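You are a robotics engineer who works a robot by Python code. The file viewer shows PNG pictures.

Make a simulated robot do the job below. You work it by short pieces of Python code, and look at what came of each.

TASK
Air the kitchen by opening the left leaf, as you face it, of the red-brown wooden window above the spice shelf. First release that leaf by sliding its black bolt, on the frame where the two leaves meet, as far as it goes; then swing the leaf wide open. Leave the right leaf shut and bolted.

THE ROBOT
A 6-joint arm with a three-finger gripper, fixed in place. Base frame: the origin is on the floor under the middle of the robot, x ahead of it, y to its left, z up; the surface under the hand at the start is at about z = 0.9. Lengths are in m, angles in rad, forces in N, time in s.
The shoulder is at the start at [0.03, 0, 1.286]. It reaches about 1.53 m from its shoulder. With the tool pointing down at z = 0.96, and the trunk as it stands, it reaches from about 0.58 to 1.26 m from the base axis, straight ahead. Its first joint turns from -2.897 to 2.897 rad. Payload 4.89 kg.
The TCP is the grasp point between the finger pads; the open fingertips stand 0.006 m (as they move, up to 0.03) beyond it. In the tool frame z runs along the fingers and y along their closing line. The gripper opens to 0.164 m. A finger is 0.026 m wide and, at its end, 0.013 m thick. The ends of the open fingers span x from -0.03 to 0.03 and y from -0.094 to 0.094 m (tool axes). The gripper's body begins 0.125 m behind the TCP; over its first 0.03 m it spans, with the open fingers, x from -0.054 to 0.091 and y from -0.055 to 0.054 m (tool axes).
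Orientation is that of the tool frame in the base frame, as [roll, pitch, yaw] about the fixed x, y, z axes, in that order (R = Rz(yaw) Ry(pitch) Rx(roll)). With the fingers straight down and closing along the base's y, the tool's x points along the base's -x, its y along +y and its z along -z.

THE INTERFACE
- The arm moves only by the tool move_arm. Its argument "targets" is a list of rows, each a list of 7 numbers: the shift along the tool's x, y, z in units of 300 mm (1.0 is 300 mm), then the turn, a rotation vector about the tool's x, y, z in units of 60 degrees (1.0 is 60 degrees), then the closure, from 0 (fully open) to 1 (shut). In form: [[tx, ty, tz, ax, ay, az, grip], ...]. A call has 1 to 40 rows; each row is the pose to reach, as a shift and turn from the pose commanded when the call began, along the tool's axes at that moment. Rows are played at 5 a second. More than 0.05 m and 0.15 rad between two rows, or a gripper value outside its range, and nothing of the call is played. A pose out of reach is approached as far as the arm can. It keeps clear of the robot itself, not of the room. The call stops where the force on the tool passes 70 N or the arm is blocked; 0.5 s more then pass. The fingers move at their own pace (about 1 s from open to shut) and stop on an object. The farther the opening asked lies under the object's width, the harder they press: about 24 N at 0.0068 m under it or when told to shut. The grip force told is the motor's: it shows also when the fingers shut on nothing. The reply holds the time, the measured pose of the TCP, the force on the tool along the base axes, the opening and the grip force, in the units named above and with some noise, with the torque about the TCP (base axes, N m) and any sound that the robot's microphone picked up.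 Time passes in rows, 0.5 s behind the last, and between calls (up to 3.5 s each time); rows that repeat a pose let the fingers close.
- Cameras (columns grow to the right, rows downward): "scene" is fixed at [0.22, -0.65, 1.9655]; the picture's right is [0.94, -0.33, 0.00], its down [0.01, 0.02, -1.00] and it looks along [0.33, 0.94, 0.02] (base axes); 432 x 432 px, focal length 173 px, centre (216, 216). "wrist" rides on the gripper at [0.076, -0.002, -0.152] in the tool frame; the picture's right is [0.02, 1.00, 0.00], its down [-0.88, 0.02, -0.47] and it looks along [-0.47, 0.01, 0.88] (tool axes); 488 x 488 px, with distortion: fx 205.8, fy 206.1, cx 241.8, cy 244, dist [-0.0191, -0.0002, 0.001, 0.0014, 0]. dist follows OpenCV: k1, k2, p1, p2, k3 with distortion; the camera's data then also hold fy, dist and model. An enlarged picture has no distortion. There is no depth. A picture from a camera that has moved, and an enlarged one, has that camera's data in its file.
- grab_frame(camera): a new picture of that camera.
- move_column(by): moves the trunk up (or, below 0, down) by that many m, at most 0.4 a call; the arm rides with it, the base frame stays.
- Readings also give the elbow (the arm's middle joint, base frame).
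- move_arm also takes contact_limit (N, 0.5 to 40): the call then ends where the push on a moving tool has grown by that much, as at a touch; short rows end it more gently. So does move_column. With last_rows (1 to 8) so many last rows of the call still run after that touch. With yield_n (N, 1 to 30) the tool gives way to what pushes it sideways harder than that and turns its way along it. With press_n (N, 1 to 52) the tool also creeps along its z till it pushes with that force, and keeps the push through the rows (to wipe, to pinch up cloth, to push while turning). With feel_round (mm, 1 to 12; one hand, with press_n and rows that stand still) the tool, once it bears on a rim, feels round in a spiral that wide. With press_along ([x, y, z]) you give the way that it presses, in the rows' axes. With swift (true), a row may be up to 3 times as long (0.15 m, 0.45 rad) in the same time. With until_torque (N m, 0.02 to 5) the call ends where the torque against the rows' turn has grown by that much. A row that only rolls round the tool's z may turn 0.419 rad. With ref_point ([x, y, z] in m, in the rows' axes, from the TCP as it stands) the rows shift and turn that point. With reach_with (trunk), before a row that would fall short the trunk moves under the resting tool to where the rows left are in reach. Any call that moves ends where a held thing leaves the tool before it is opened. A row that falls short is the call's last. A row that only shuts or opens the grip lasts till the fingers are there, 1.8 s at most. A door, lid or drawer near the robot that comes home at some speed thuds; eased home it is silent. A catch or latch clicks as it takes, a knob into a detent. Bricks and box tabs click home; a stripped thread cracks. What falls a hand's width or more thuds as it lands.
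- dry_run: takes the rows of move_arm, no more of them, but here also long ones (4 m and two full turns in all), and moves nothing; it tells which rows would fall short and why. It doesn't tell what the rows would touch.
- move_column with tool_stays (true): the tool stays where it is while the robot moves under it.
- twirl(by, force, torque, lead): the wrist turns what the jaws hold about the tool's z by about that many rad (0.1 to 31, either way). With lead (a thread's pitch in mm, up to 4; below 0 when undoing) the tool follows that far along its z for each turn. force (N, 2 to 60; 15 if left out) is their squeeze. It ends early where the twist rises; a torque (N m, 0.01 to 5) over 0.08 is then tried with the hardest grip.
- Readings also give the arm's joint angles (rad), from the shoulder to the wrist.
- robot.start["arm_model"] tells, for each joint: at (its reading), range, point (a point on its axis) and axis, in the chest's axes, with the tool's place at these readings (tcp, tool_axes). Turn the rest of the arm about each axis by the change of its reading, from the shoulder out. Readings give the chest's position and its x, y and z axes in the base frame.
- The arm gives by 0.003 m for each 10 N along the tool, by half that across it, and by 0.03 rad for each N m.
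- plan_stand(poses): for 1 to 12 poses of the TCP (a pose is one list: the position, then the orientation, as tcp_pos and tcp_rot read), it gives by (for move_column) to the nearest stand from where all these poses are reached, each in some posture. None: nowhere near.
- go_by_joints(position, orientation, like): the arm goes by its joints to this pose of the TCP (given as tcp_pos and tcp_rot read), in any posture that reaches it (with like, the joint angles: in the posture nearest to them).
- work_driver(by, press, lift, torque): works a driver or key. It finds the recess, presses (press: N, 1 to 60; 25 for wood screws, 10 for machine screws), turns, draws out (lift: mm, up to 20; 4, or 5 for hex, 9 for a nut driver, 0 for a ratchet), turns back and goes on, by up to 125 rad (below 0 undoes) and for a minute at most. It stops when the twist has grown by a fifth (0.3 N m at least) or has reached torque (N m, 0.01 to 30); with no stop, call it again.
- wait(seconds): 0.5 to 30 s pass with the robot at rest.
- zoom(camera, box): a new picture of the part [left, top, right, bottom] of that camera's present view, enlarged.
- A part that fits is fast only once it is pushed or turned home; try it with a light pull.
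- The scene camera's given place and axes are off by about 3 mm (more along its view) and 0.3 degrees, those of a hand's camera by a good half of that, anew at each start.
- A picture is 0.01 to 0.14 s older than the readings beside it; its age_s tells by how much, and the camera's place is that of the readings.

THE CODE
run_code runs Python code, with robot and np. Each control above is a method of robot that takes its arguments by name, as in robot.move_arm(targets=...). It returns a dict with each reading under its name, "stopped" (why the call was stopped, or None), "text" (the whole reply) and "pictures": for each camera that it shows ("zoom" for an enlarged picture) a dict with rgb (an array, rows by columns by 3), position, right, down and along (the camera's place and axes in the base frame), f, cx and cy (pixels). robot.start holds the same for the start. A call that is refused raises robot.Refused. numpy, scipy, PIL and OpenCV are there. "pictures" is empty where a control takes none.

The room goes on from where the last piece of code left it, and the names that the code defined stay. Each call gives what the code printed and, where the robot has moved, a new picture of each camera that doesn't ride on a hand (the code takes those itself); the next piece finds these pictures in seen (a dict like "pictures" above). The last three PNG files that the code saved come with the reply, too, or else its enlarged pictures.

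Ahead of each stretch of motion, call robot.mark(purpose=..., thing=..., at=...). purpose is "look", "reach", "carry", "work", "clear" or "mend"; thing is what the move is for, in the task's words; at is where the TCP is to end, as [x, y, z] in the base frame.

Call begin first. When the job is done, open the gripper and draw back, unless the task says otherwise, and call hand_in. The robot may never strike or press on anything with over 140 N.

Request:
begin()

```text
The code runs in /workdir/runs/start0.
time: 0.0
tcp_pos: [0.4348, -0.0237, 1.7807]
tcp_rot: [-3.141, -0.001, -3.141]
ft_force: [-0.4, -1.2, 0.1]
moment: [-0.01, -0.02, 0.0]
width: 0.1635
gripper_force: 0.0
joint angles: [0.058, -0.325, 0.0, 1.136, 0.0, 1.571, -0.058]
elbow: [-0.157, 0.0101, 1.8479]
trunk travel left (down, up): [-0.333, 0.057]
chest position: [0.0001, 0.0004, 1.2868]
chest axes: [[1.0, 0.0004, 0.0], [-0.0004, 1.0, 0.0], [0.0, 0.0, 1.0]]
at 0 s; pictures: scene
```

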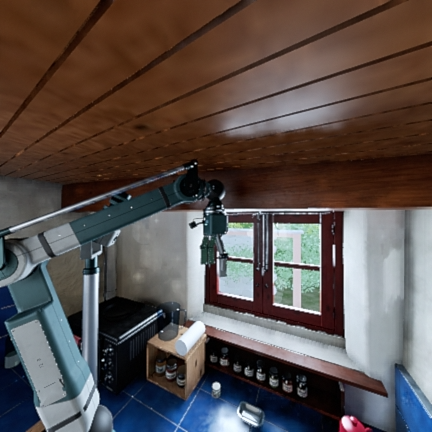

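```python
from PIL import Image
import json
print(robot.start.keys())
print(robot.start['arm_model'])
s=robot.start['pictures']['scene']
print({k:v for k,v in s.items() if k!='rgb'})
z=robot.zoom(camera='scene',box=[195,190,355,350])
Image.fromarray(z['pictures']['zoom']['rgb']).resize((1000,1000),Image.LANCZOS).save('z1.png')
print({k:v for k,v in z['pictures']['zoom'].items() if k!='rgb'}, z['pictures']['zoom']['rgb'].shape)
z2=robot.zoom(camera='scene',box=[230,205,302,277])
Image.fromarray(z2['pictures']['zoom']['rgb']).resize((1000,1000),Image.LANCZOS).save('z2.png')
w=robot.grab_frame(camera='wrist')
Image.fromarray(w['pictures']['wrist']['rgb']).resize((976,976),Image.LANCZOS).save('w.png')
print({k:v for k,v in w['pictures']['wrist'].items() if k!='rgb'})
```

```text
dict_keys(['stopped', 'text', 'time', 'tcp_pos', 'tcp_rot', 'ft_force', 'moment', 'width', 'gripper_force', 'joint angles', 'elbow', 'trunk travel left (down, up)', 'chest position', 'chest axes', 'pictures', 'arm_model'])
{'at': [0.05794, -0.3255, 0.0, 1.13551, 0.0, 1.57062, -0.05847], 'range': [[-2.86234, 2.86234], [-0.90757, 1.46608], [0.0, 0.0], [0.48869, 2.9147], [-2.86234, 2.86234], [-2.00713, 2.00713], [-3.00197, 3.00197]], 'point': [[0.03, 0.0, -0.178], [0.03, 0.0, 0.0], [-0.0268, 0.0033, 0.1685], [-0.1592, 0.011, 0.5617], [0.3361, -0.0178, 0.7925], [0.4359, -0.0236, 0.7925], [0.4359, -0.0236, 0.7275]], 'axis': [[0.0, 0.0, -1.0], [0.0, 0.0, 0.0], [0.0, 0.0, 0.0], [0.0, 0.0, 0.0], [0.9983, -0.058, 0.0], [0.058, 0.9983, 0.0], [0.0001, 0.0, -1.0]], 'slides': [False, False, False, False, False, False, False], 'tcp': [0.436, -0.0236, 0.4955], 'tool_axes': [[-1.0, -0.0004, -0.0001], [-0.0004, 1.0, 0.0], [0.0001, 0.0, -1.0]]}
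{'position': array([ 0.22  , -0.65  ,  1.9655]), 'right': array([ 0.9433, -0.3319,  0.    ]), 'down': array([ 0.0067,  0.019 , -0.9998]), 'along': array([0.3318, 0.9431, 0.0201]), 'f': 173.1, 'cx': 216.0, 'cy': 216.0, 'age_s': 0.052}
{'position': array([ 0.22  , -0.65  ,  1.9655]), 'right': array([ 0.9433, -0.3319,  0.    ]), 'down': array([ 0.0067,  0.019 , -0.9998]), 'along': array([0.3318, 0.9431, 0.0201]), 'f': 467.4, 'cx': 56.7, 'cy': 70.2, 'age_s': 0.052} (432, 432, 3)
{'position': array([ 0.3597, -0.0262,  1.9333]), 'right': array([-0.0227,  0.9998, -0.0012]), 'down': array([0.8808, 0.0206, 0.473 ]), 'along': array([ 0.4729,  0.0097, -0.8811]), 'f': 205.8, 'cx': 241.8, 'cy': 244.0, 'fy': 206.1, 'dist': array([-0.0191, -0.0002,  0.001 ,  0.0014,  0.    ]), 'model': 'radial', 'age_s': 0.031}
at 0 s; pictures: z1.png, z2.png, w.png
```

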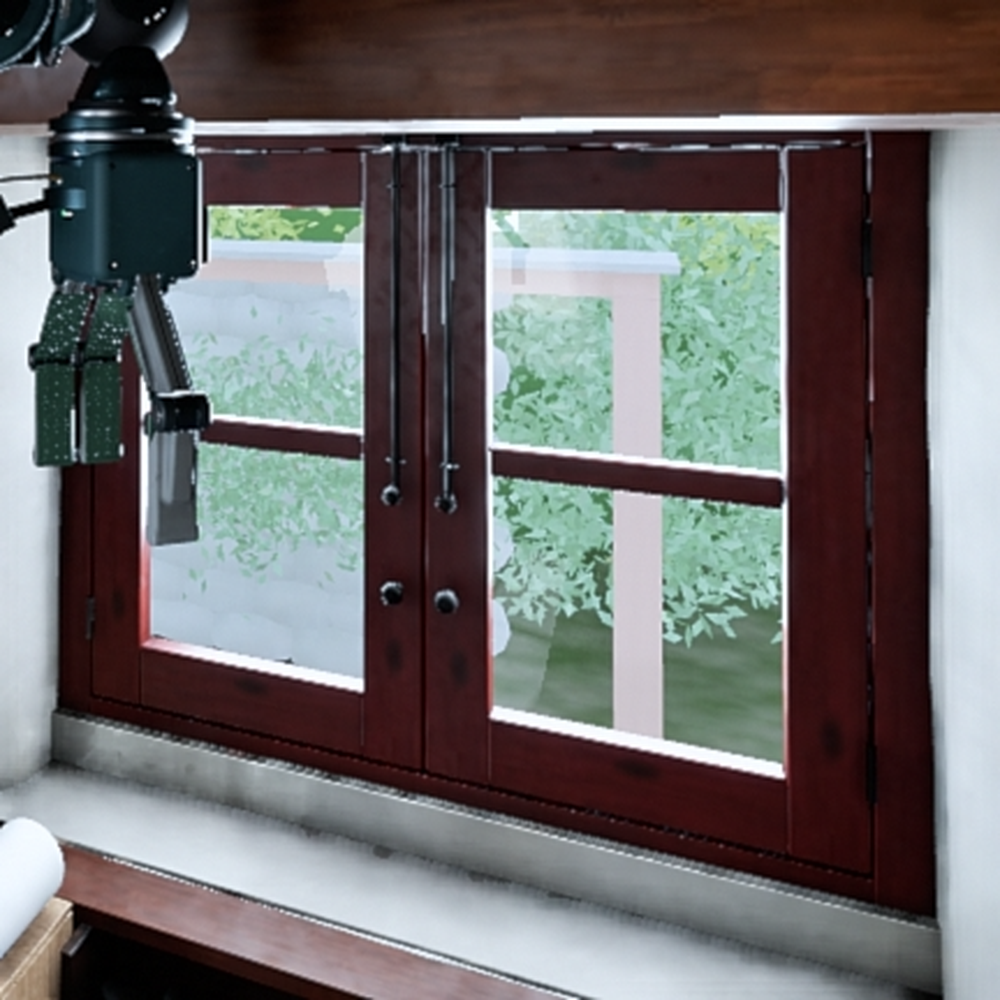

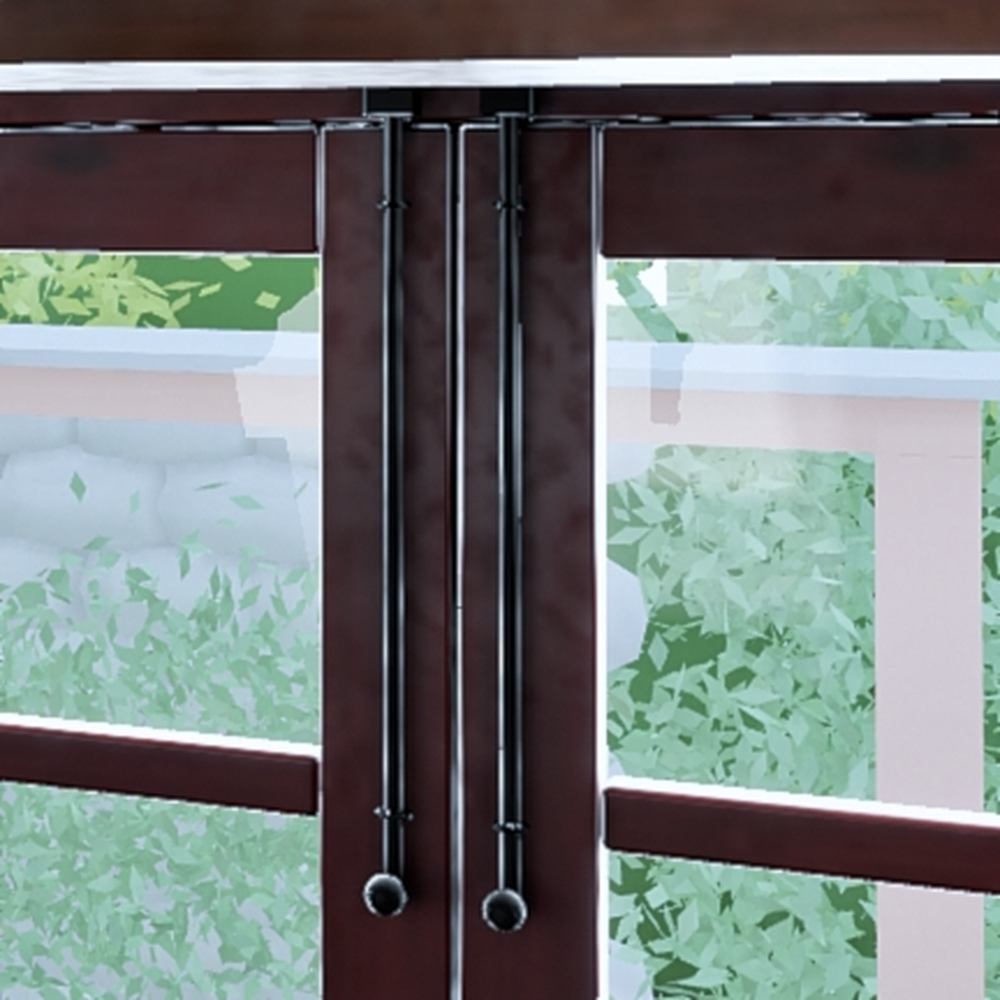

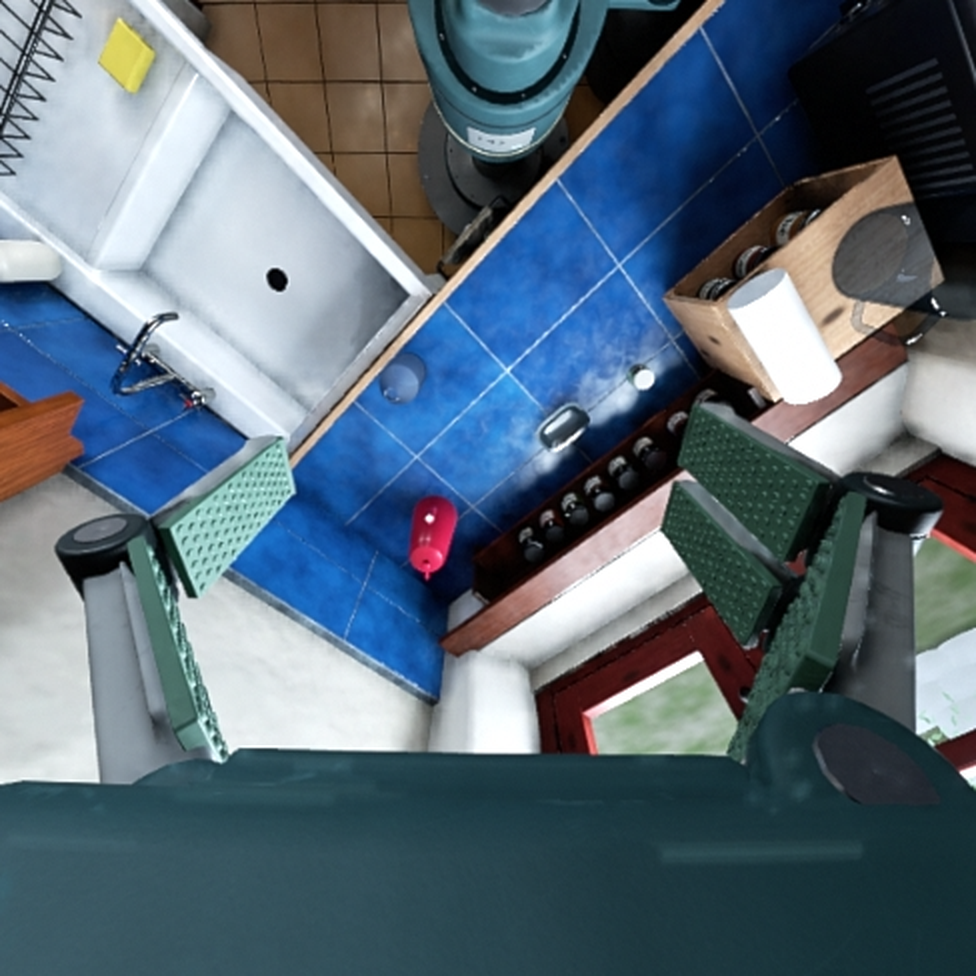

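```python
import cv2
from scipy.spatial.transform import Rotation as Rot
from PIL import ImageDraw
def ray(p,u,v):
    if 'dist' in p:
        K=np.array([[p['f'],0,p['cx']],[0,p['fy'],p['cy']],[0,0,1.]])
        x,y=cv2.undistortPoints(np.array([[[u,v]]],float),K,np.array(p['dist']))[0,0]
    else:
        x=(u-p['cx'])/p['f']; y=(v-p['cy'])/p.get('fy',p['f'])
    d=np.array(p['along'])+x*np.array(p['right'])+y*np.array(p['down'])
    return np.array(p['position']),d/np.linalg.norm(d)
def proj(p,P):
    q=np.array(P)-p['position']
    c=np.array([q@p['right'],q@p['down'],q@p['along']])
    if 'dist' in p:
        K=np.array([[p['f'],0,p['cx']],[0,p['fy'],p['cy']],[0,0,1.]])
        return cv2.projectPoints(c[None],np.zeros(3),np.zeros(3),K,np.array(p['dist']))[0][0,0]
    return np.array([p['cx']+p['f']*c[0]/c[2],p['cy']+p.get('fy',p['f'])*c[1]/c[2]])
def tri(*rs):
    A=np.zeros((3,3));b=np.zeros(3)
    for o,d in rs:
        M=np.eye(3)-np.outer(d,d);A+=M;b+=M@o
    P=np.linalg.solve(A,b)
    return P,[round(float(np.linalg.norm(np.cross(P-o,d))),4) for o,d in rs]
def zm(cam,box,name,S=1000,gamma=1.0):
    p=robot.zoom(camera=cam,box=box)['pictures']['zoom']
    im=(255*(p['rgb']/255.)**gamma).astype(np.uint8)
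    Image.fromarray(im).resize((S,int(S*im.shape[0]/im.shape[1])),Image.LANCZOS).save(name)
    p['k']=S/im.shape[1]
    return p
def zr(p,U,V):
    return ray(p,U/p['k'],V/p['k'])
Z1=z['pictures']['zoom'];Z1['k']=1000/432
Z2=z2['pictures']['zoom'];Z2['k']=1000/432
W0=w['pictures']['wrist'];W0['k']=2
A=zm('wrist',[250,280,390,420],'a.png',gamma=.7)
B=zm('scene',[280,280,352,352],'b.png',gamma=.7)
C=zm('scene',[195,250,275,330],'c.png',gamma=.7)
print({k:v for k,v in A.items() if k!='rgb'})
```

```text
{'position': array([ 0.3597, -0.0262,  1.9333]), 'right': array([-0.0227,  0.9998, -0.0012]), 'down': array([0.8808, 0.0206, 0.473 ]), 'along': array([ 0.4729,  0.0097, -0.8811]), 'f': 700.5, 'cx': -26.9, 'cy': -122.5, 'age_s': 0.031, 'k': 2.0491803278688523}
at 0 s; pictures: a.png, b.png, c.png
```

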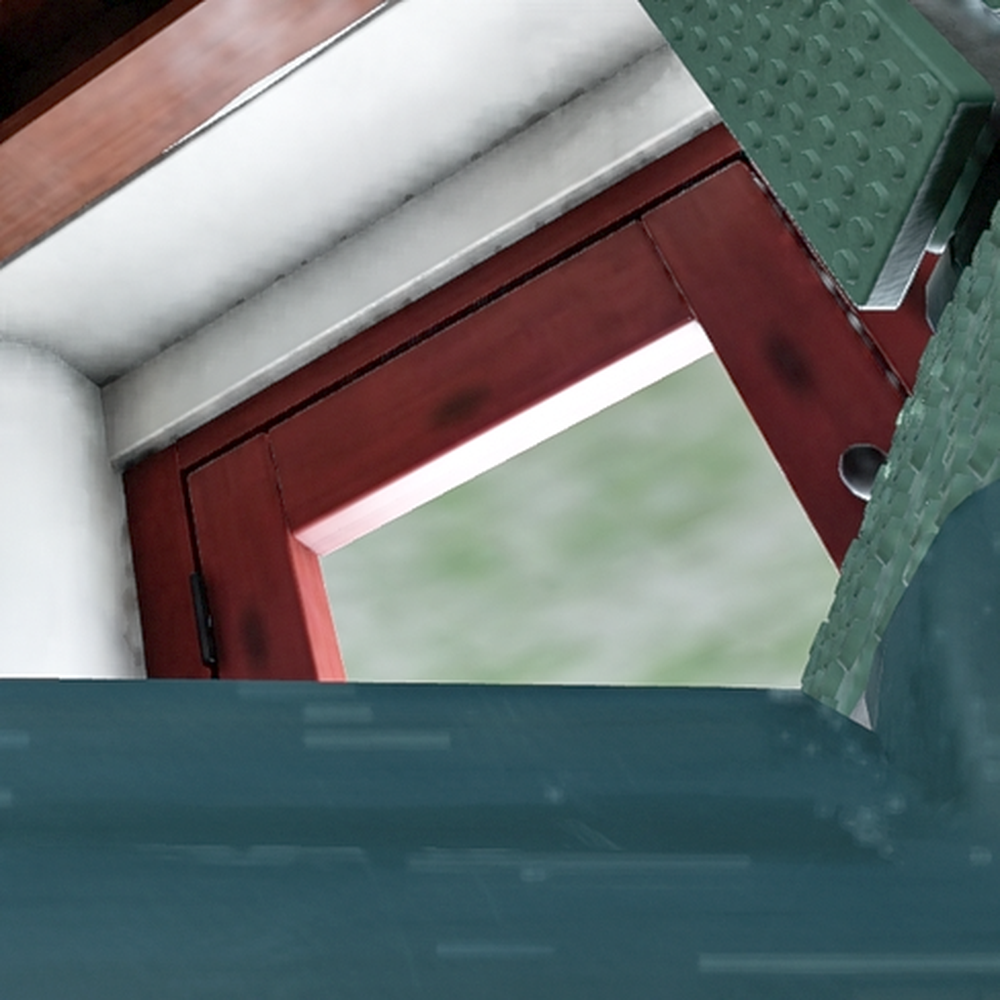

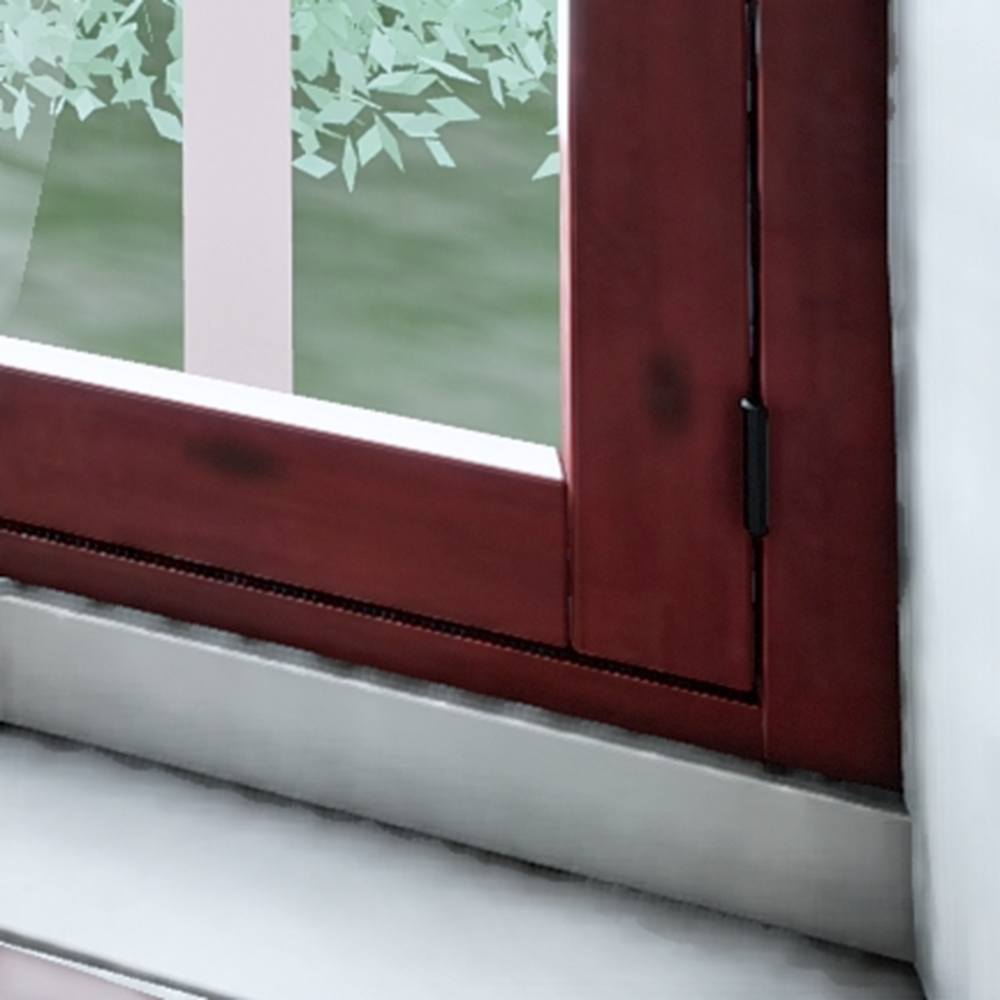

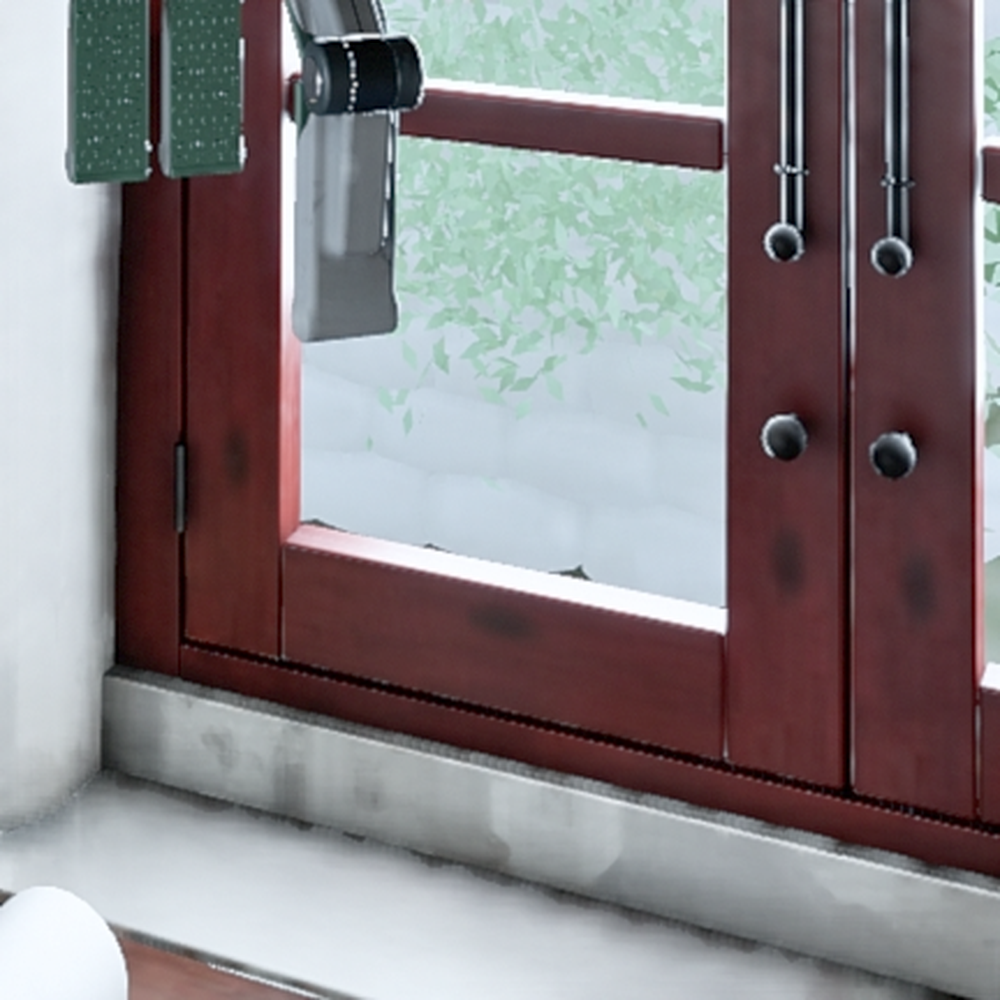

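```python
np.set_printoptions(precision=4,suppress=True)
pts={}
for n,(a,(p,b)) in {
 'Rleaf_br':((188,474),(B,(752,692))),
 'Rleaf_joint_r':((269,432),(B,(571,648))),
 'Rpane_br':((291,532),(B,(566,482))),
 'knot_r':((254,638),(B,(668,392))),
 'knot_b':((459,405),(B,(235,458))),
 'knot_m':((789,362),(C,(918,589))),
 'Rleaf_bl':((743,158),(C,(853,790))),
 'Rleaf_joint_l':((641,217),(C,(977,820))),
 'Rpane_bl':((696,319),(C,(982,686))),
 'Rknob':((866,472),(C,(893,455))),
 'hingeR_top':((211,662),(B,(754,403))),
 'hingeR_bot':((197,576),(B,(757,532))),
 'sill_r':((103,387),(B,(915,964))),
 }.items():
    P,e=tri(zr(A,*a),zr(p,*b));pts[n]=P;print(n,P,e)
D=zm('wrist',[400,140,488,228],'a.png',gamma=.7)
E=zm('wrist',[320,60,488,228],'b.png',gamma=.7)
F=zm('scene',[135,280,235,380],'c.png',gamma=.7)
```

```text
Rleaf_br [1.3326 0.1761 1.2457] [0.0031, 0.0031]
Rleaf_joint_r [1.284  0.2303 1.245 ] [0.0035, 0.0035]
Rpane_br [1.279  0.2285 1.3258] [0.0025, 0.0025]
knot_r [1.3066 0.1965 1.3802] [0.0029, 0.0029]
knot_b [1.1737 0.3288 1.3055] [0.0027, 0.0027]
knot_m [1.0359 0.4662 1.3796] [0.0029, 0.0029]
Rleaf_bl [1.0109 0.4986 1.2463] [0.0021, 0.0021]
Rleaf_joint_l [1.0623 0.4458 1.2468] [0.003, 0.003]
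Rpane_bl [1.067  0.4472 1.3247] [0.0025, 0.0025]
Rknob [1.0054 0.4486 1.4699] [0.0022, 0.0022]
hingeR_top [1.3278 0.1701 1.384 ] [0.0027, 0.0027]
hingeR_bot [1.3295 0.1703 1.3244] [0.0036, 0.0036]
sill_r [1.3643 0.1247 1.1473] [0.0031, 0.0031]
at 0 s; pictures: a.png, b.png, c.png
```

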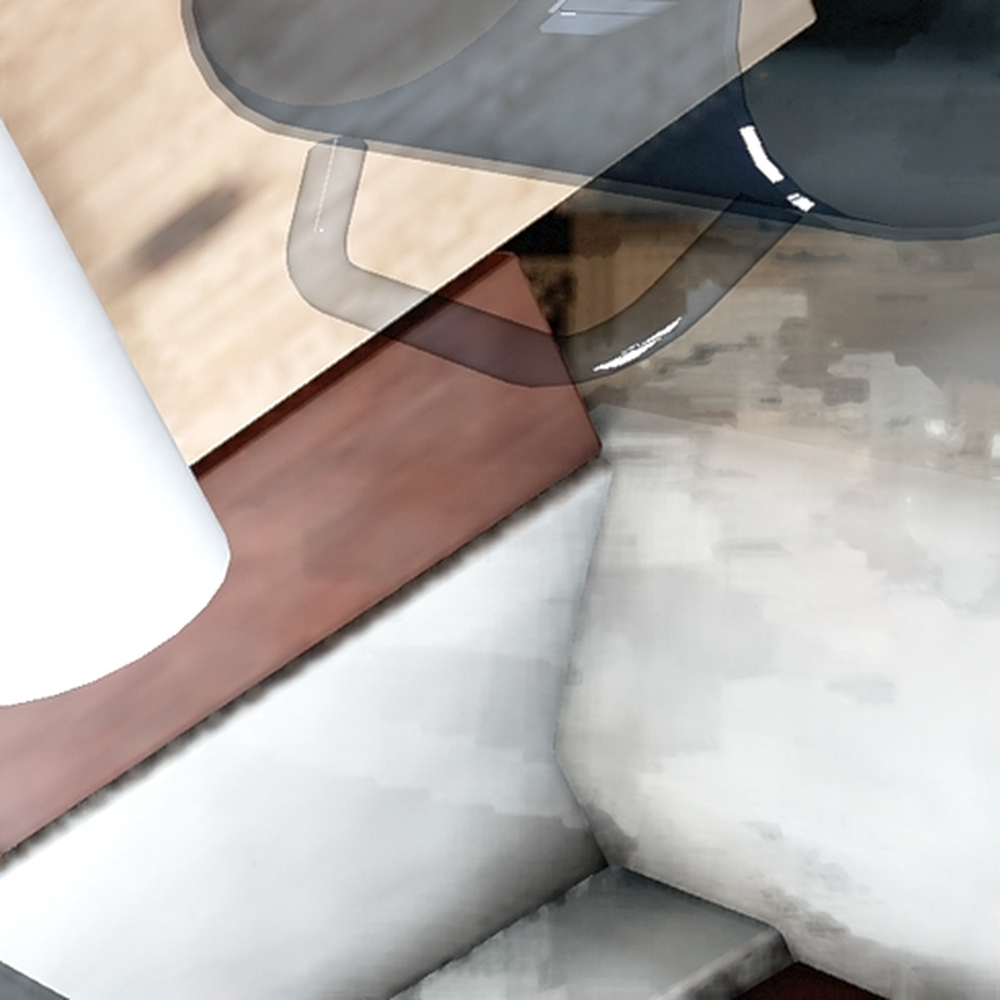

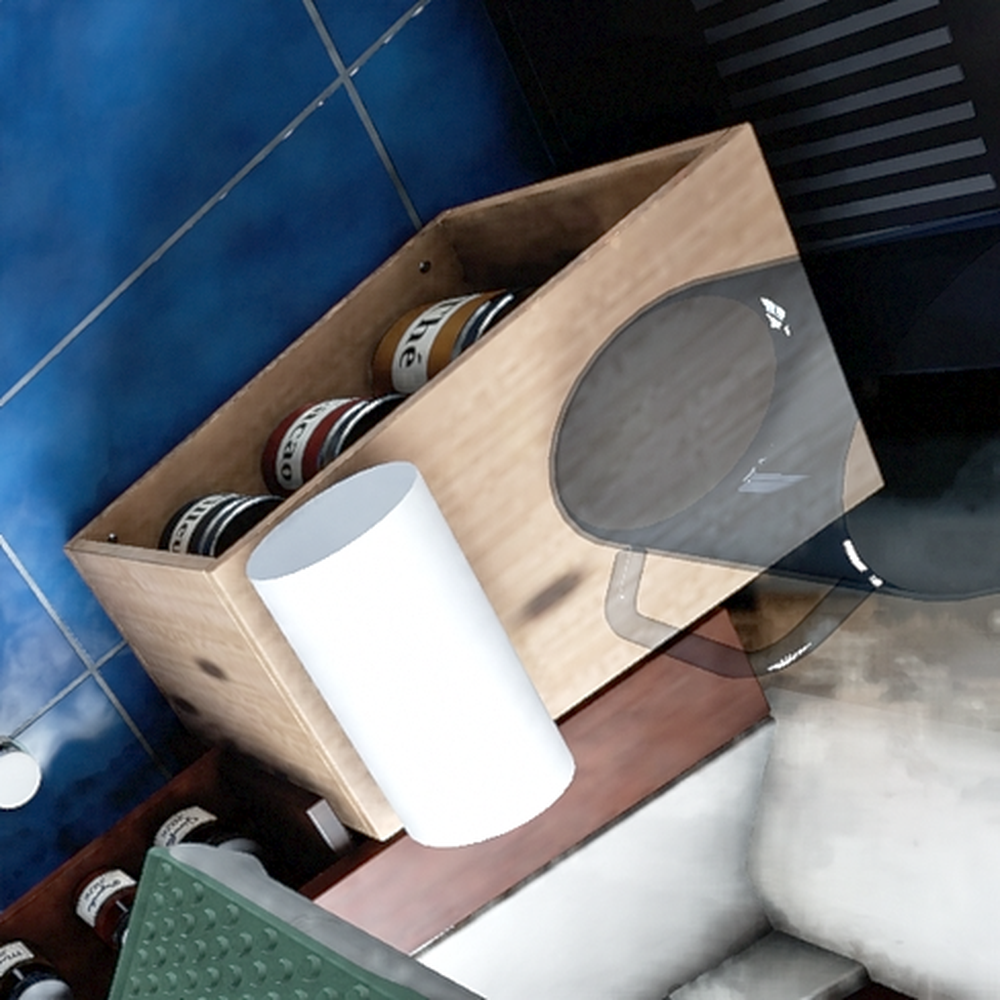

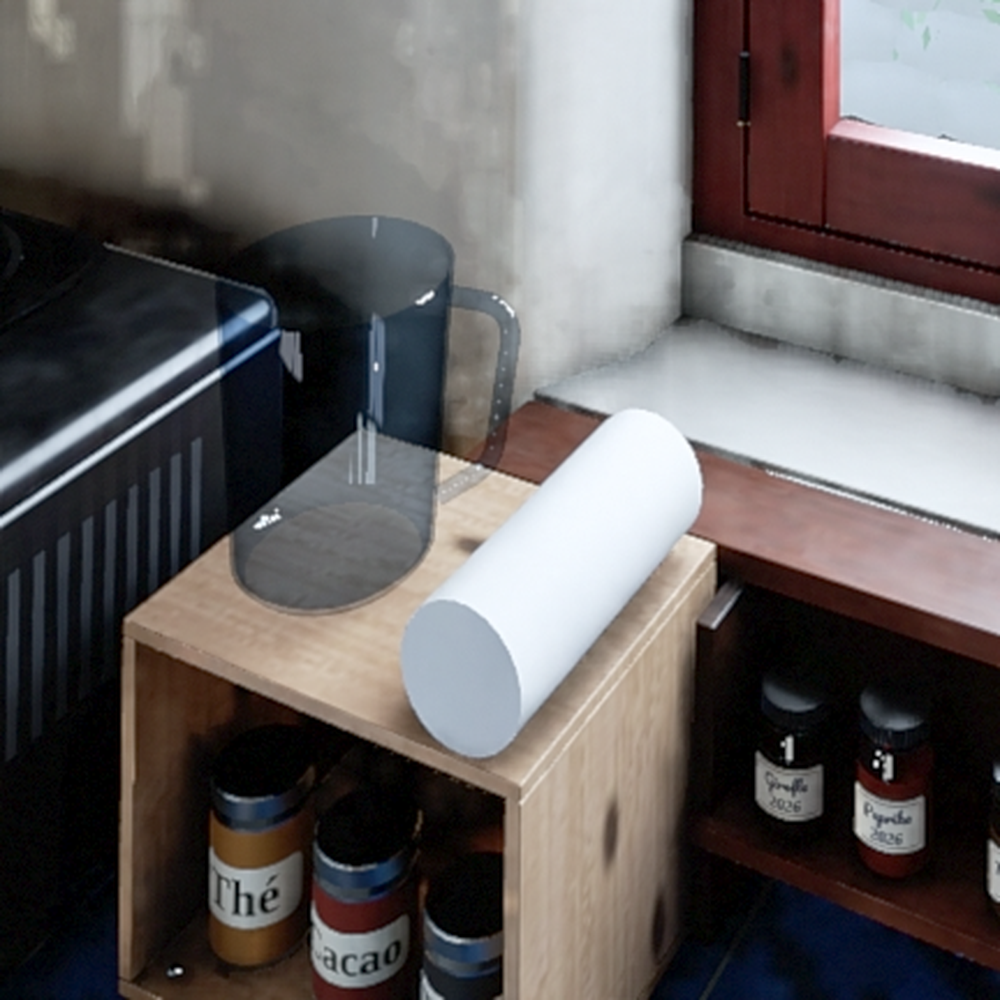

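```python
N=np.array([1,1,0])/2**.5; L=np.array([-1,1,0])/2**.5; UP=np.array([0,0,1.])
Wm=np.array([N,L,UP])
def wc(P): return Wm@np.array(P)
def bc(q): return Wm.T@np.array(q)
def onpl(r,d,n=N):
    o,v=r; return o+v*(d-o@n)/(v@n)
for n,P in pts.items(): print(n,wc(P))
d0=1.066
for n,(p,u,v,d) in {'Lleaf_bl':(C,184,640,d0),'Lleaf_br':(C,845,787,d0),'hingeL_top':(C,180,445,d0-.005),'hingeL_bot':(C,180,530,d0-.005),
 'Lknob':(C,784,437,1.028),'Rknob':(C,893,455,1.028),'Lbolt':(C,783,243,1.028),'Rbolt':(C,890,257,1.028),'Lbolt2':(Z2,385,894,1.028),'guideL':(Z2,393,815,d0-.01),'guideR':(Z2,511,827,d0-.01),'keeper':(Z2,392,115,d0-.01),'leaftop':(Z2,450,126,d0)}.items():
    print(n,wc(onpl(zr(p,u,v),d)))
for n,(a,b) in {'crate_fr':((217,566),(521,792)),'crate_fl':((749,124),(124,622)),'crate_bl':((884,485),(366,428)),'crate_br':((386,840),(716,545)),
  'roll_front':((333,521),(462,678)),'shelf_bl':((773,716),(531,400)),'sill_l':((774,930),(683,316)),'jug_base':((665,415),(333,558)),'jug_handle':((790,660),(503,303))}.items():
    P,e=tri(zr(E,*a),zr(F,*b));print(n,wc(P),e)
S=zm('scene',[0,0,432,432],'a.png',S=1296,gamma=.7)
```

```text
Rleaf_br [ 1.0668 -0.8178  1.2457]
Rleaf_joint_r [ 1.0707 -0.7451  1.245 ]
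Rpane_br [ 1.0659 -0.7428  1.3258]
knot_r [ 1.0628 -0.785   1.3802]
knot_b [ 1.0624 -0.5974  1.3055]
knot_m [ 1.0621 -0.4028  1.3796]
Rleaf_bl [ 1.0674 -0.3623  1.2463]
Rleaf_joint_l [ 1.0664 -0.4359  1.2468]
Rpane_bl [ 1.0707 -0.4383  1.3247]
Rknob [ 1.0281 -0.3937  1.4699]
hingeR_top [ 1.0592 -0.8186  1.384 ]
hingeR_bot [ 1.0605 -0.8197  1.3244]
sill_r [ 1.0529 -0.8766  1.1473]
Lleaf_bl [1.066  0.1033 1.2427]
Lleaf_br [ 1.066  -0.3562  1.2459]
hingeL_top [1.061  0.104  1.3812]
hingeL_bot [1.061  0.104  1.3217]
Lknob [ 1.028  -0.328   1.4681]
Rknob [ 1.028  -0.3925  1.468 ]
Lbolt [ 1.028  -0.328   1.5853]
Rbolt [ 1.028  -0.3914  1.5849]
Lbolt2 [ 1.028  -0.3285  1.586 ]
guideL [ 1.056  -0.3272  1.6224]
guideR [ 1.056  -0.3913  1.623 ]
keeper [ 1.056  -0.3285  2.0139]
leaftop [ 1.066  -0.3587  2.0076]
crate_fr [ 0.5596 -0.0127  1.1404] [0.0008, 0.0008]
crate_fl [0.5573 0.3029 1.1445] [0.0032, 0.0032]
crate_bl [0.7942 0.2992 1.1483] [0.0014, 0.0014]
crate_br [ 0.7976 -0.0147  1.1446] [0.0019, 0.0019]
roll_front [0.564  0.0326 1.1895] [0.0016, 0.0016]
shelf_bl [0.9017 0.2149 1.1358] [0.0031, 0.0031]
sill_l [1.0553 0.1595 1.1444] [0.0024, 0.0024]
jug_base [0.665  0.2187 1.147 ] [0.0025, 0.0025]
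jug_handle [0.7255 0.1181 1.319 ] [0.0023, 0.0023]
at 0 s; pictures: a.png
```

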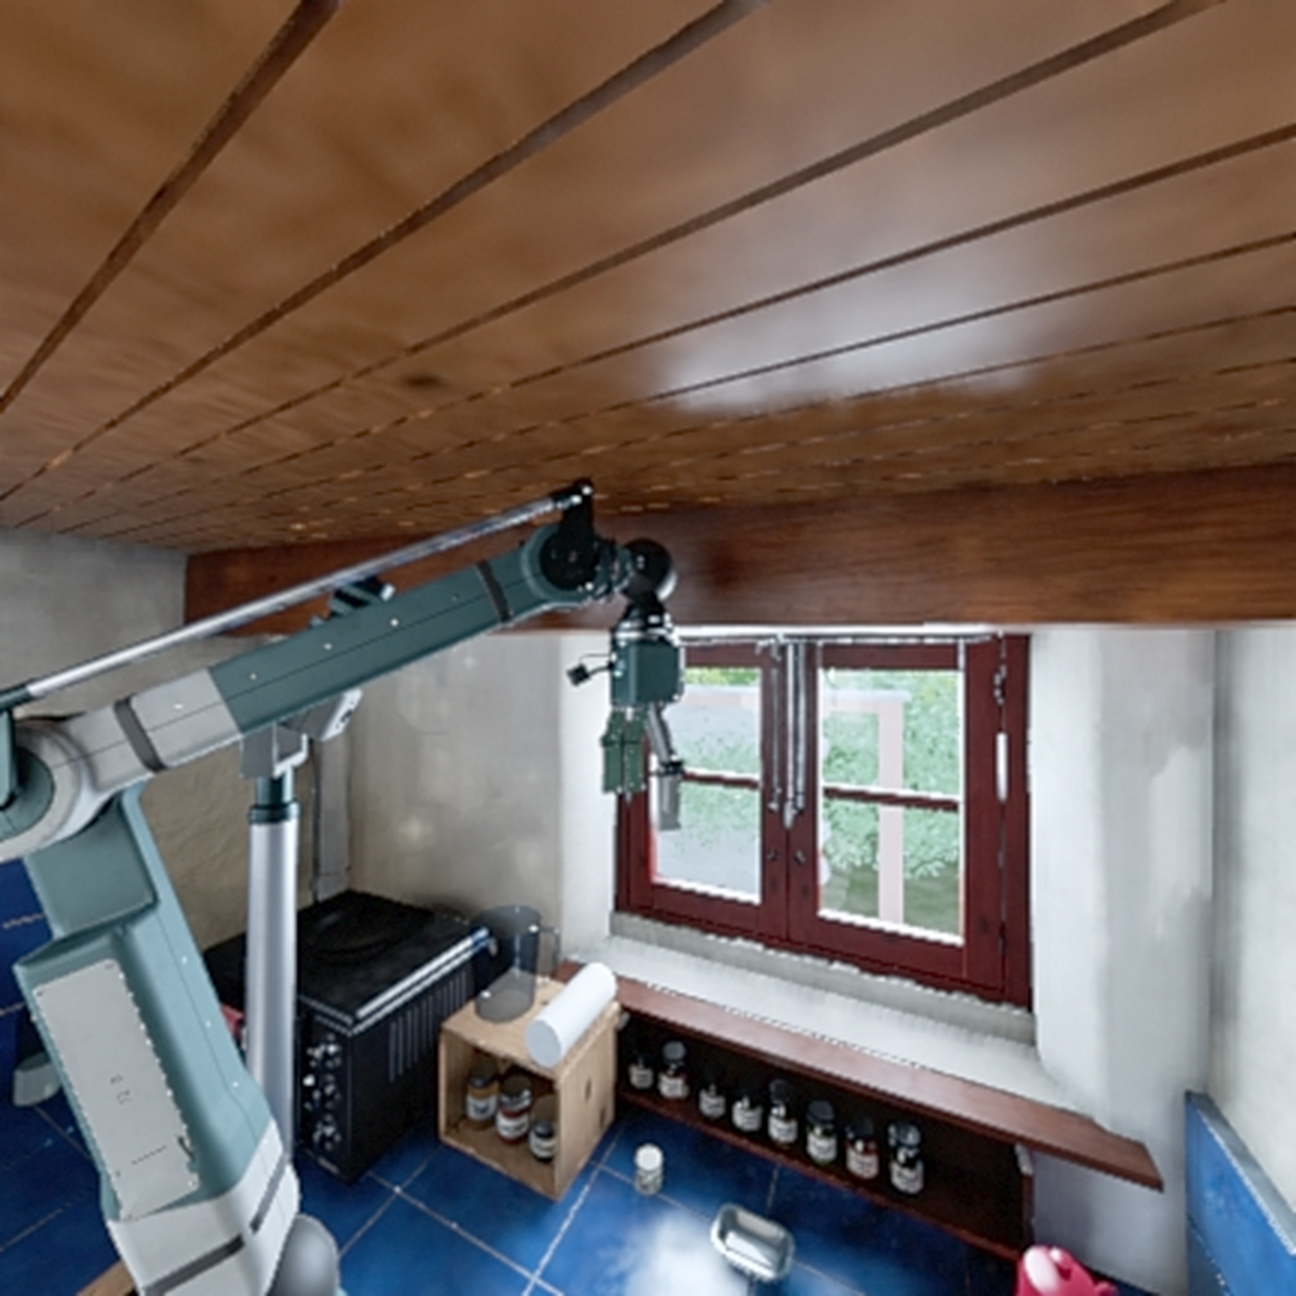

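```python
def Rtool(yaw,tilt,roll):
    # yaw (deg) left of window normal, tilt down (deg), roll: 0 = camera on top, 90 = camera right, -90 = camera left
    a=np.radians(45+yaw);t=np.radians(tilt)
    zz=np.array([np.cos(a)*np.cos(t),np.sin(a)*np.cos(t),-np.sin(t)])
    x=UP-zz*(UP@zz);x/=np.linalg.norm(x);y=np.cross(zz,x)
    return np.column_stack([x,y,zz])@Rot.from_euler('z',roll,degrees=True).as_matrix()
cmdP=np.array(robot.start['tcp_pos']);cmdR=Rot.from_euler('xyz',robot.start['tcp_rot']).as_matrix()
def rows(poses,P0=None,R0=None):
    P0=cmdP if P0 is None else P0;R0=cmdR if R0 is None else R0
    return [list(map(float,[*(R0.T@(P-P0)/0.3),*(Rot.from_matrix(R0.T@R).as_rotvec()/np.radians(60)),g])) for P,R,g in poses]
H=bc([1.061,0.104,0]);KB=bc([1.028,-0.328,1.5855]);KP=bc([1.028,-0.328,1.468])
def swing(P,th):
    Rz=Rot.from_euler('z',-th,degrees=True).as_matrix()
    return H+Rz@(P-H)
def plan(yaw0,yaw1,tilt,roll,TH=85):
    R=Rtool(yaw0,tilt,roll)
    ps=[(KB-R[:,2]*0.15,R,.6),(KB-R[:,2]*0.018,R,.6),(KP-R[:,2]*0.018,R,.6)]
    for th in np.linspace(0,TH,18)[1:]:
        R=Rtool(yaw0+(yaw1-yaw0)*th/TH,tilt,roll)
        ps.append((swing(KP,th)-R[:,2]*0.018,R,.8))
    ps.append((ps[-1][0]-R[:,2]*0.08,R,.6))
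    return ps
for a in [(15,-70,20,0),(0,-85,20,0),(25,-60,20,0),(15,-70,20,180),(10,-45,15,-90),(10,-45,15,90),(10,-45,0,-90),(15,-70,0,0),(20,-65,0,-90)]:
    try:
        r=robot.dry_run(targets=rows(plan(*a)));print(a,r['text'])
    except robot.Refused as e: print(a,'refused',e)
```

```text
(15, -70, 20, 0) would fall short: row 10, 11, 12, 13, 14, 15, 18, 19, 20, 21 (row 10: joint 6 at its end (1 is at the shoulder); short by 0.036 m and 0.087 rad; no clear posture reaches the last pose from here; with reach_with the robot looks for a place from which the rows are in reach)
(0, -85, 20, 0) would fall short: row 7, 8, 9, 10, 11, 12, 18, 19, 20, 21 (row 7: joint 6 at its end (1 is at the shoulder); short by 0.027 m and 0.07 rad; no clear posture reaches the last pose from here; with reach_with the robot looks for a place from which the rows are in reach)
(25, -60, 20, 0) would fall short: row 11, 12, 13, 14, 15, 16, 17, 19, 20, 21 (row 11: joint 6 at its end (1 is at the shoulder); short by 0.01 m and 0.035 rad; no clear posture reaches the last pose from here; with reach_with the robot looks for a place from which the rows are in reach)
(15, -70, 20, 180) would fall short: row 18, 19, 20, 21 (row 18: the arm would meet the robot's body; short by 0.003 m and 0.0 rad; no clear posture reaches the last pose from here; with reach_with the robot looks for a place from which the rows are in reach)
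(10, -45, 15, -90) would fall short: row 19, 20, 21 (row 19: joint 6 at its end (1 is at the shoulder); short by 0.041 m and 0.07 rad; no clear posture reaches the last pose from here; with reach_with the robot looks for a place from which the rows are in reach)
(10, -45, 15, 90) would fall short: row 20, 21 (row 20: the arm would meet the robot's body; short by 0.024 m and 0.035 rad; no clear posture reaches the last pose from here; with reach_with the robot looks for a place from which the rows are in reach)
(10, -45, 0, -90) would fall short: row 20, 21 (row 20: the arm would meet the robot's body; short by 0.031 m and 0.052 rad; no clear posture reaches the last pose from here; with reach_with the robot looks for a place from which the rows are in reach)
(15, -70, 0, 0) would fall short: row 15, 18, 19, 20, 21 (row 15: joint 4 at its end (1 is at the shoulder); short by 0.031 m and 5.411 rad; no clear posture reaches the last pose from here; with reach_with the robot looks for a place from which the rows are in reach)
(20, -65, 0, -90) would fall short: row 18, 19, 20, 21 (row 18: the arm would meet the robot's body; short by 0.011 m and 0.035 rad; no clear posture reaches the last pose from here; with reach_with the robot looks for a place from which the rows are in reach)
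at 0 s; pictures: scene
```

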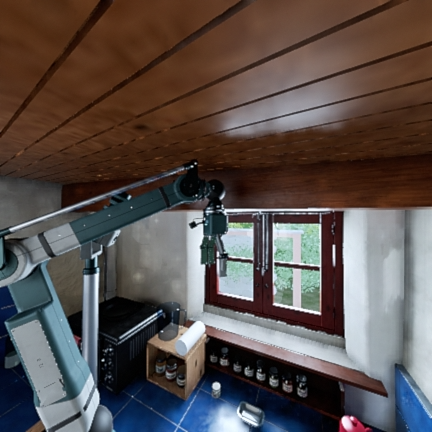

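```python
def ik(P,R,prev=None,chest=1.2868):
    Wc=P-R[:,2]*0.297
    az=np.arctan2(Wc[1],Wc[0]-0.03);r=np.hypot(Wc[1],Wc[0]-0.03)-0.1;h=Wc[2]-chest
    l1,l2=0.5928,0.5472;d=np.hypot(r,h)
    q2=np.arctan2(r,h)-np.arccos((l1*l1+d*d-l2*l2)/(2*l1*d))
    e=np.array([l1*np.sin(q2),l1*np.cos(q2)]);q4=np.arctan2(r-e[0],h-e[1])
    M=Rot.from_euler('z',-az).as_matrix()@R
    # M = Rx(q5) Ry(q6) Rx(q7) M0
    M0=Rot.from_euler('y',-np.pi/2).as_matrix()@np.diag([-1,1,-1.])
    a=Rot.from_matrix(M@M0.T).as_euler('XYX')
    wrap=lambda x:(x+np.pi)%(2*np.pi)-np.pi
    c=[a,np.array([wrap(a[0]+np.pi),-a[1],wrap(a[2]+np.pi)])]
    if prev is not None:
        c=[prev[3:]+wrap(x-prev[3:]) for x in c];c.sort(key=lambda x:np.abs(x-prev[3:]).sum())
    return np.array([-az,q2,q4,*c[0]])
q0=ik(cmdP,cmdR);print(q0)
for a in [(15,-70,20,180),(10,-45,15,90),(10,-45,15,-90)]:
    print(a);q=q0
    for i,(P,R,g) in enumerate(plan(*a)):
        q=ik(P,R,q);print(i+1,np.degrees(q).round(0),wc(P-R[:,2]*.297).round(3))
```

```text
[ 0.058  -0.3279  1.1377 -0.0007  1.5718 -0.0586]
(15, -70, 20, 180)
1 [-10.  10. 104.  64.  53. -74.] [ 0.622 -0.437  1.738]
2 [-17.  19. 106.  62.  47. -70.] [ 0.742 -0.405  1.693]
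3 [-17.  23. 118.  62.  47. -70.] [ 0.742 -0.405  1.576]
4 [-17.  19. 120.  59.  42. -66.] [ 0.699 -0.375  1.576]
5 [-18.  14. 121.  55.  37. -61.] [ 0.659 -0.342  1.576]
6 [-20.  10. 123.  50.  32. -54.] [ 0.621 -0.305  1.576]
7 [-22.   6. 123.  41.  27. -44.] [ 0.587 -0.265  1.576]
8 [-24.   2. 124.  27.  23. -29.] [ 0.557 -0.222  1.576]
9 [-28.  -2. 124.   6.  20.  -6.] [ 0.531 -0.177  1.576]
10 [-32.  -6. 123. -20.  21.  21.] [ 0.508 -0.13   1.576]
11 [-38.  -8. 123. -40.  27.  43.] [ 0.49  -0.081  1.576]
12 [-44. -10. 123. -53.  35.  58.] [ 0.476 -0.03   1.576]
13 [-50. -11. 122. -61.  44.  68.] [0.466 0.021 1.576]
14 [-57. -11. 122. -65.  55.  75.] [0.461 0.074 1.576]
15 [-63.  -9. 123. -68.  65.  80.] [0.461 0.126 1.576]
16 [-69.  -7. 123. -69.  75.  84.] [0.465 0.178 1.576]
17 [-74.  -4. 124. -70.  84.  88.] [0.474 0.23  1.576]
18 [-78.  -0. 124. -70.  93.  91.] [0.487 0.28  1.576]
19 [-81.   4. 124. -70. 100.  94.] [0.505 0.33  1.576]
20 [-83.   8. 123. -69. 107.  96.] [0.527 0.377 1.576]
21 [-89.   9. 119. -68. 113.  99.] [0.501 0.448 1.603]
(10, -45, 15, 90)
1 [ -12.    7.  108. -111.  -45.   15.] [ 0.603 -0.403  1.701]
2 [ -18.   18.  110. -114.  -39.   19.] [ 0.728 -0.381  1.667]
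3 [ -18.   22.  121. -114.  -39.   19.] [ 0.728 -0.381  1.55 ]
4 [ -18.   19.  123. -116.  -36.   21.] [ 0.688 -0.359  1.55 ]
5 [ -19.   15.  125. -118.  -33.   24.] [ 0.65  -0.334  1.55 ]
6 [ -19.   11.  126. -121.  -30.   28.] [ 0.613 -0.306  1.55 ]
7 [ -21.    7.  127. -126.  -26.   33.] [ 0.578 -0.275  1.55 ]
8 [ -22.    3.  127. -133.  -22.   41.] [ 0.546 -0.241  1.55 ]
9 [ -25.   -1.  127. -145.  -18.   54.] [ 0.516 -0.204  1.55 ]
10 [ -28.   -5.  127. -164.  -16.   74.] [ 0.489 -0.164  1.55 ]
11 [ -32.   -8.  126. -191.  -15.  102.] [ 0.465 -0.122  1.55 ]
12 [ -37.  -11.  126. -216.  -19.  128.] [ 0.445 -0.078  1.55 ]
13 [ -43.  -14.  125. -233.  -25.  146.] [ 0.427 -0.033  1.55 ]
14 [ -50.  -15.  124. -242.  -34.  157.] [0.414 0.015 1.55 ]
15 [ -57.  -16.  124. -248.  -43.  164.] [0.404 0.063 1.55 ]
16 [ -65.  -15.  125. -251.  -53.  168.] [0.398 0.113 1.55 ]
17 [ -71.  -13.  125. -253.  -63.  172.] [0.395 0.163 1.55 ]
18 [ -77.  -10.  126. -254.  -71.  175.] [0.397 0.214 1.55 ]
19 [ -82.   -6.  127. -255.  -79.  177.] [0.403 0.264 1.55 ]
20 [ -86.   -2.  127. -255.  -86.  179.] [0.413 0.314 1.55 ]
21 [ -94.   -4.  124. -255.  -94.  181.] [0.358 0.369 1.57 ]
(10, -45, 15, -90)
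1 [-12.   7. 108.  69.  45.  15.] [ 0.603 -0.403  1.701]
2 [-18.  18. 110.  66.  39.  19.] [ 0.728 -0.381  1.667]
3 [-18.  22. 121.  66.  39.  19.] [ 0.728 -0.381  1.55 ]
4 [-18.  19. 123.  64.  36.  21.] [ 0.688 -0.359  1.55 ]
5 [-19.  15. 125.  62.  33.  24.] [ 0.65  -0.334  1.55 ]
6 [-19.  11. 126.  59.  30.  28.] [ 0.613 -0.306  1.55 ]
7 [-21.   7. 127.  54.  26.  33.] [ 0.578 -0.275  1.55 ]
8 [-22.   3. 127.  47.  22.  41.] [ 0.546 -0.241  1.55 ]
9 [-25.  -1. 127.  35.  18.  54.] [ 0.516 -0.204  1.55 ]
10 [-28.  -5. 127.  16.  16.  74.] [ 0.489 -0.164  1.55 ]
11 [-32.  -8. 126. -11.  15. 102.] [ 0.465 -0.122  1.55 ]
12 [-37. -11. 126. -36.  19. 128.] [ 0.445 -0.078  1.55 ]
13 [-43. -14. 125. -53.  25. 146.] [ 0.427 -0.033  1.55 ]
14 [-50. -15. 124. -62.  34. 157.] [0.414 0.015 1.55 ]
15 [-57. -16. 124. -68.  43. 164.] [0.404 0.063 1.55 ]
16 [-65. -15. 125. -71.  53. 168.] [0.398 0.113 1.55 ]
17 [-71. -13. 125. -73.  63. 172.] [0.395 0.163 1.55 ]
18 [-77. -10. 126. -74.  71. 175.] [0.397 0.214 1.55 ]
19 [-82.  -6. 127. -75.  79. 177.] [0.403 0.264 1.55 ]
20 [-86.  -2. 127. -75.  86. 179.] [0.413 0.314 1.55 ]
21 [-94.  -4. 124. -75.  94. 181.] [0.358 0.369 1.57 ]
at 0 s; pictures: none, as the robot has not moved
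```

```python
for a in [(15,-25,0,-90),(15,-30,0,-90),(20,-20,0,-90),(20,-35,0,-90)]:
    r=robot.dry_run(targets=rows(plan(*a)));print(a,r['text'])
def ease(n):
    t=np.linspace(0,1,n+1)[1:];return 3*t*t-2*t**3
def path(P0,R0,g0,P1,R1,g1,n,back=0.):
    rv=Rot.from_matrix(R0.T@R1).as_rotvec();out=[]
    A0=P0-R0[:,2]*back;A1=P1-R1[:,2]*back
    for s in ease(n):
        R=R0@Rot.from_rotvec(rv*s).as_matrix()
        out.append((A0+(A1-A0)*s+R[:,2]*back,R,g0+(g1-g0)*s))
    return out
def chk(ps):
    P,R=cmdP,cmdR;m=[0,0]
    for p,r,g in ps:
        m=[max(m[0],np.linalg.norm(p-P)),max(m[1],Rot.from_matrix(R.T@r).magnitude())];P,R=p,r
    return m
RB=Rtool(15,0,-90)
ps=path(cmdP,cmdR,0,KB-RB[:,2]*0.11,RB,0.68,26,back=0.15)
print(chk(ps));q=q0
for P,R,g in ps[::2]+ps[-1:]:
    q=ik(P,R,q);print(np.degrees(q).round(0),wc(P).round(3),wc(P-R[:,2]*.297).round(3))
print(robot.dry_run(targets=rows(ps))['text'])
```

```text
(15, -25, 0, -90) would fall short: row 21 (row 21: the arm would meet the robot's body; short by 0.054 m and 0.0 rad; no clear posture reaches the last pose from here; it does with the tool turned by [-0.122, 0.349, 0.367] rad about the base axes; with reach_with the robot looks for a place from which the rows are in reach)
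(15, -30, 0, -90) would fall short: row 21 (row 21: the arm would meet the robot's body; short by 0.066 m and 0.0 rad; no clear posture reaches the last pose from here; it does with the tool turned by [0.0, 0.0, 0.524] rad about the base axes; with reach_with the robot looks for a place from which the rows are in reach)
(20, -20, 0, -90) would fall short: row 21 (row 21: the arm would meet the robot's body; short by 0.048 m and 0.0 rad; no clear posture reaches the last pose from here; it does with the tool turned by [0.0, 0.0, 0.262] rad about the base axes; with reach_with the robot looks for a place from which the rows are in reach)
(20, -35, 0, -90) would fall short: row 21 (row 21: the arm would meet the robot's body; short by 0.077 m and 0.0 rad; no clear posture reaches the last pose from here; with reach_with the robot looks for a place from which the rows are in reach)
[np.float64(0.0395424249362183), 0.09435895689921509]
[  3. -19.  65.   0.  90.  -3.] [ 0.294 -0.324  1.779] [ 0.292 -0.325  2.076]
[  3. -18.  67.   3.  89.  -2.] [ 0.316 -0.323  1.768] [ 0.301 -0.331  2.065]
[  2. -17.  70.   9.  88.  -0.] [ 0.358 -0.32   1.749] [ 0.318 -0.342  2.043]
[  1. -16.  74.  16.  86.   2.] [ 0.414 -0.317  1.725] [ 0.341 -0.356  2.01 ]
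[  0. -14.  79.  24.  82.   5.] [ 0.482 -0.315  1.699] [ 0.37  -0.372  1.968]
[ -1. -11.  85.  33.  78.   7.] [ 0.556 -0.315  1.675] [ 0.402 -0.388  1.918]
[-3. -8. 91. 43. 73.  8.] [ 0.631 -0.317  1.653] [ 0.438 -0.402  1.861]
[-4. -4. 98. 52. 68.  9.] [ 0.704 -0.321  1.634] [ 0.477 -0.414  1.802]
[ -6.   1. 105.  62.  62.   8.] [ 0.77  -0.328  1.619] [ 0.517 -0.422  1.742]
[ -8.   6. 110.  71.  57.   7.] [ 0.827 -0.336  1.606] [ 0.556 -0.428  1.687]
[ -9.  10. 115.  79.  53.   4.] [ 0.872 -0.345  1.597] [ 0.591 -0.431  1.641]
[-10.  14. 118.  86.  51.   2.] [ 0.903 -0.352  1.59 ] [ 0.618 -0.433  1.607]
[-11.  16. 119.  89.  49.   0.] [ 0.92  -0.356  1.586] [ 0.633 -0.433  1.588]
[-11.  16. 120.  90.  49.   0.] [ 0.922 -0.356  1.586] [ 0.635 -0.433  1.586]
every row is in reach
at 0 s; pictures: scene
```

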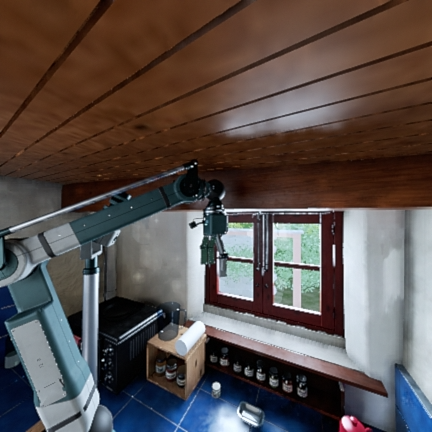

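```python
pp=plan(20,-25,0,-90)[:-1]
pp+= [(bc([0.55,0.09,1.468]),Rtool(-15,0,-90),.6),(bc([0.50,0.0,1.468]),Rtool(-15,0,-90),.6)]
print(robot.dry_run(targets=rows(pp))['text'])
def go(ps,**kw):
    global cmdP,cmdR,last
    r=robot.move_arm(targets=rows(ps),**kw);last=r
    print(r['text'])
    if not r['stopped']: cmdP,cmdR=ps[-1][0].copy(),ps[-1][1].copy()
    Rm=Rot.from_euler('xyz',r['tcp_rot']).as_matrix()
    print('tcp wc',wc(r['tcp_pos']),'cmd',wc(cmdP),'rot err',Rot.from_matrix(Rm@cmdR.T).as_rotvec(),'F wc',wc(r['ft_force']))
    return r
robot.mark(purpose='reach',thing="left leaf's black bolt",at=list(map(float,ps[-1][0])))
r=go(ps)
W1=robot.grab_frame(camera='wrist')['pictures']['wrist'];W1['k']=2
Image.fromarray(W1['rgb']).resize((976,976),Image.LANCZOS).save('w.png')
S1=zm('scene',[215,220,315,320],'a.png',gamma=.7)
```

```text
every row is in reach
time: 5.5
tcp_pos: [0.906, 0.3985, 1.5878]
tcp_rot: [1.569, 0.0, 2.621]
ft_force: [0.4, 0.1, 0.5]
moment: [-0.03, -0.02, -0.03]
width: 0.0541
gripper_force: 0.0
joint angles: [-0.192, 0.283, 0.0, 2.086, 1.573, 0.857, 0.0]
elbow: [0.1918, 0.0299, 1.8547]
joints allow a turn about the tool's z of: [2.967, -2.967]
trunk travel left (down, up): [-0.333, 0.057]
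chest position: [-0.0002, 0.0003, 1.2868]
chest axes: [[1.0, 0.0, 0.0002], [0.0, 1.0, 0.0001], [-0.0002, -0.0001, 1.0]]
tcp wc [ 0.9224 -0.3589  1.5878] cmd [ 0.9217 -0.3565  1.5855] rot err [ 0.0016 -0.0009  0.003 ] F wc [ 0.3536 -0.2121  0.5   ]
at 6 s; pictures: scene, w.png, a.png
```

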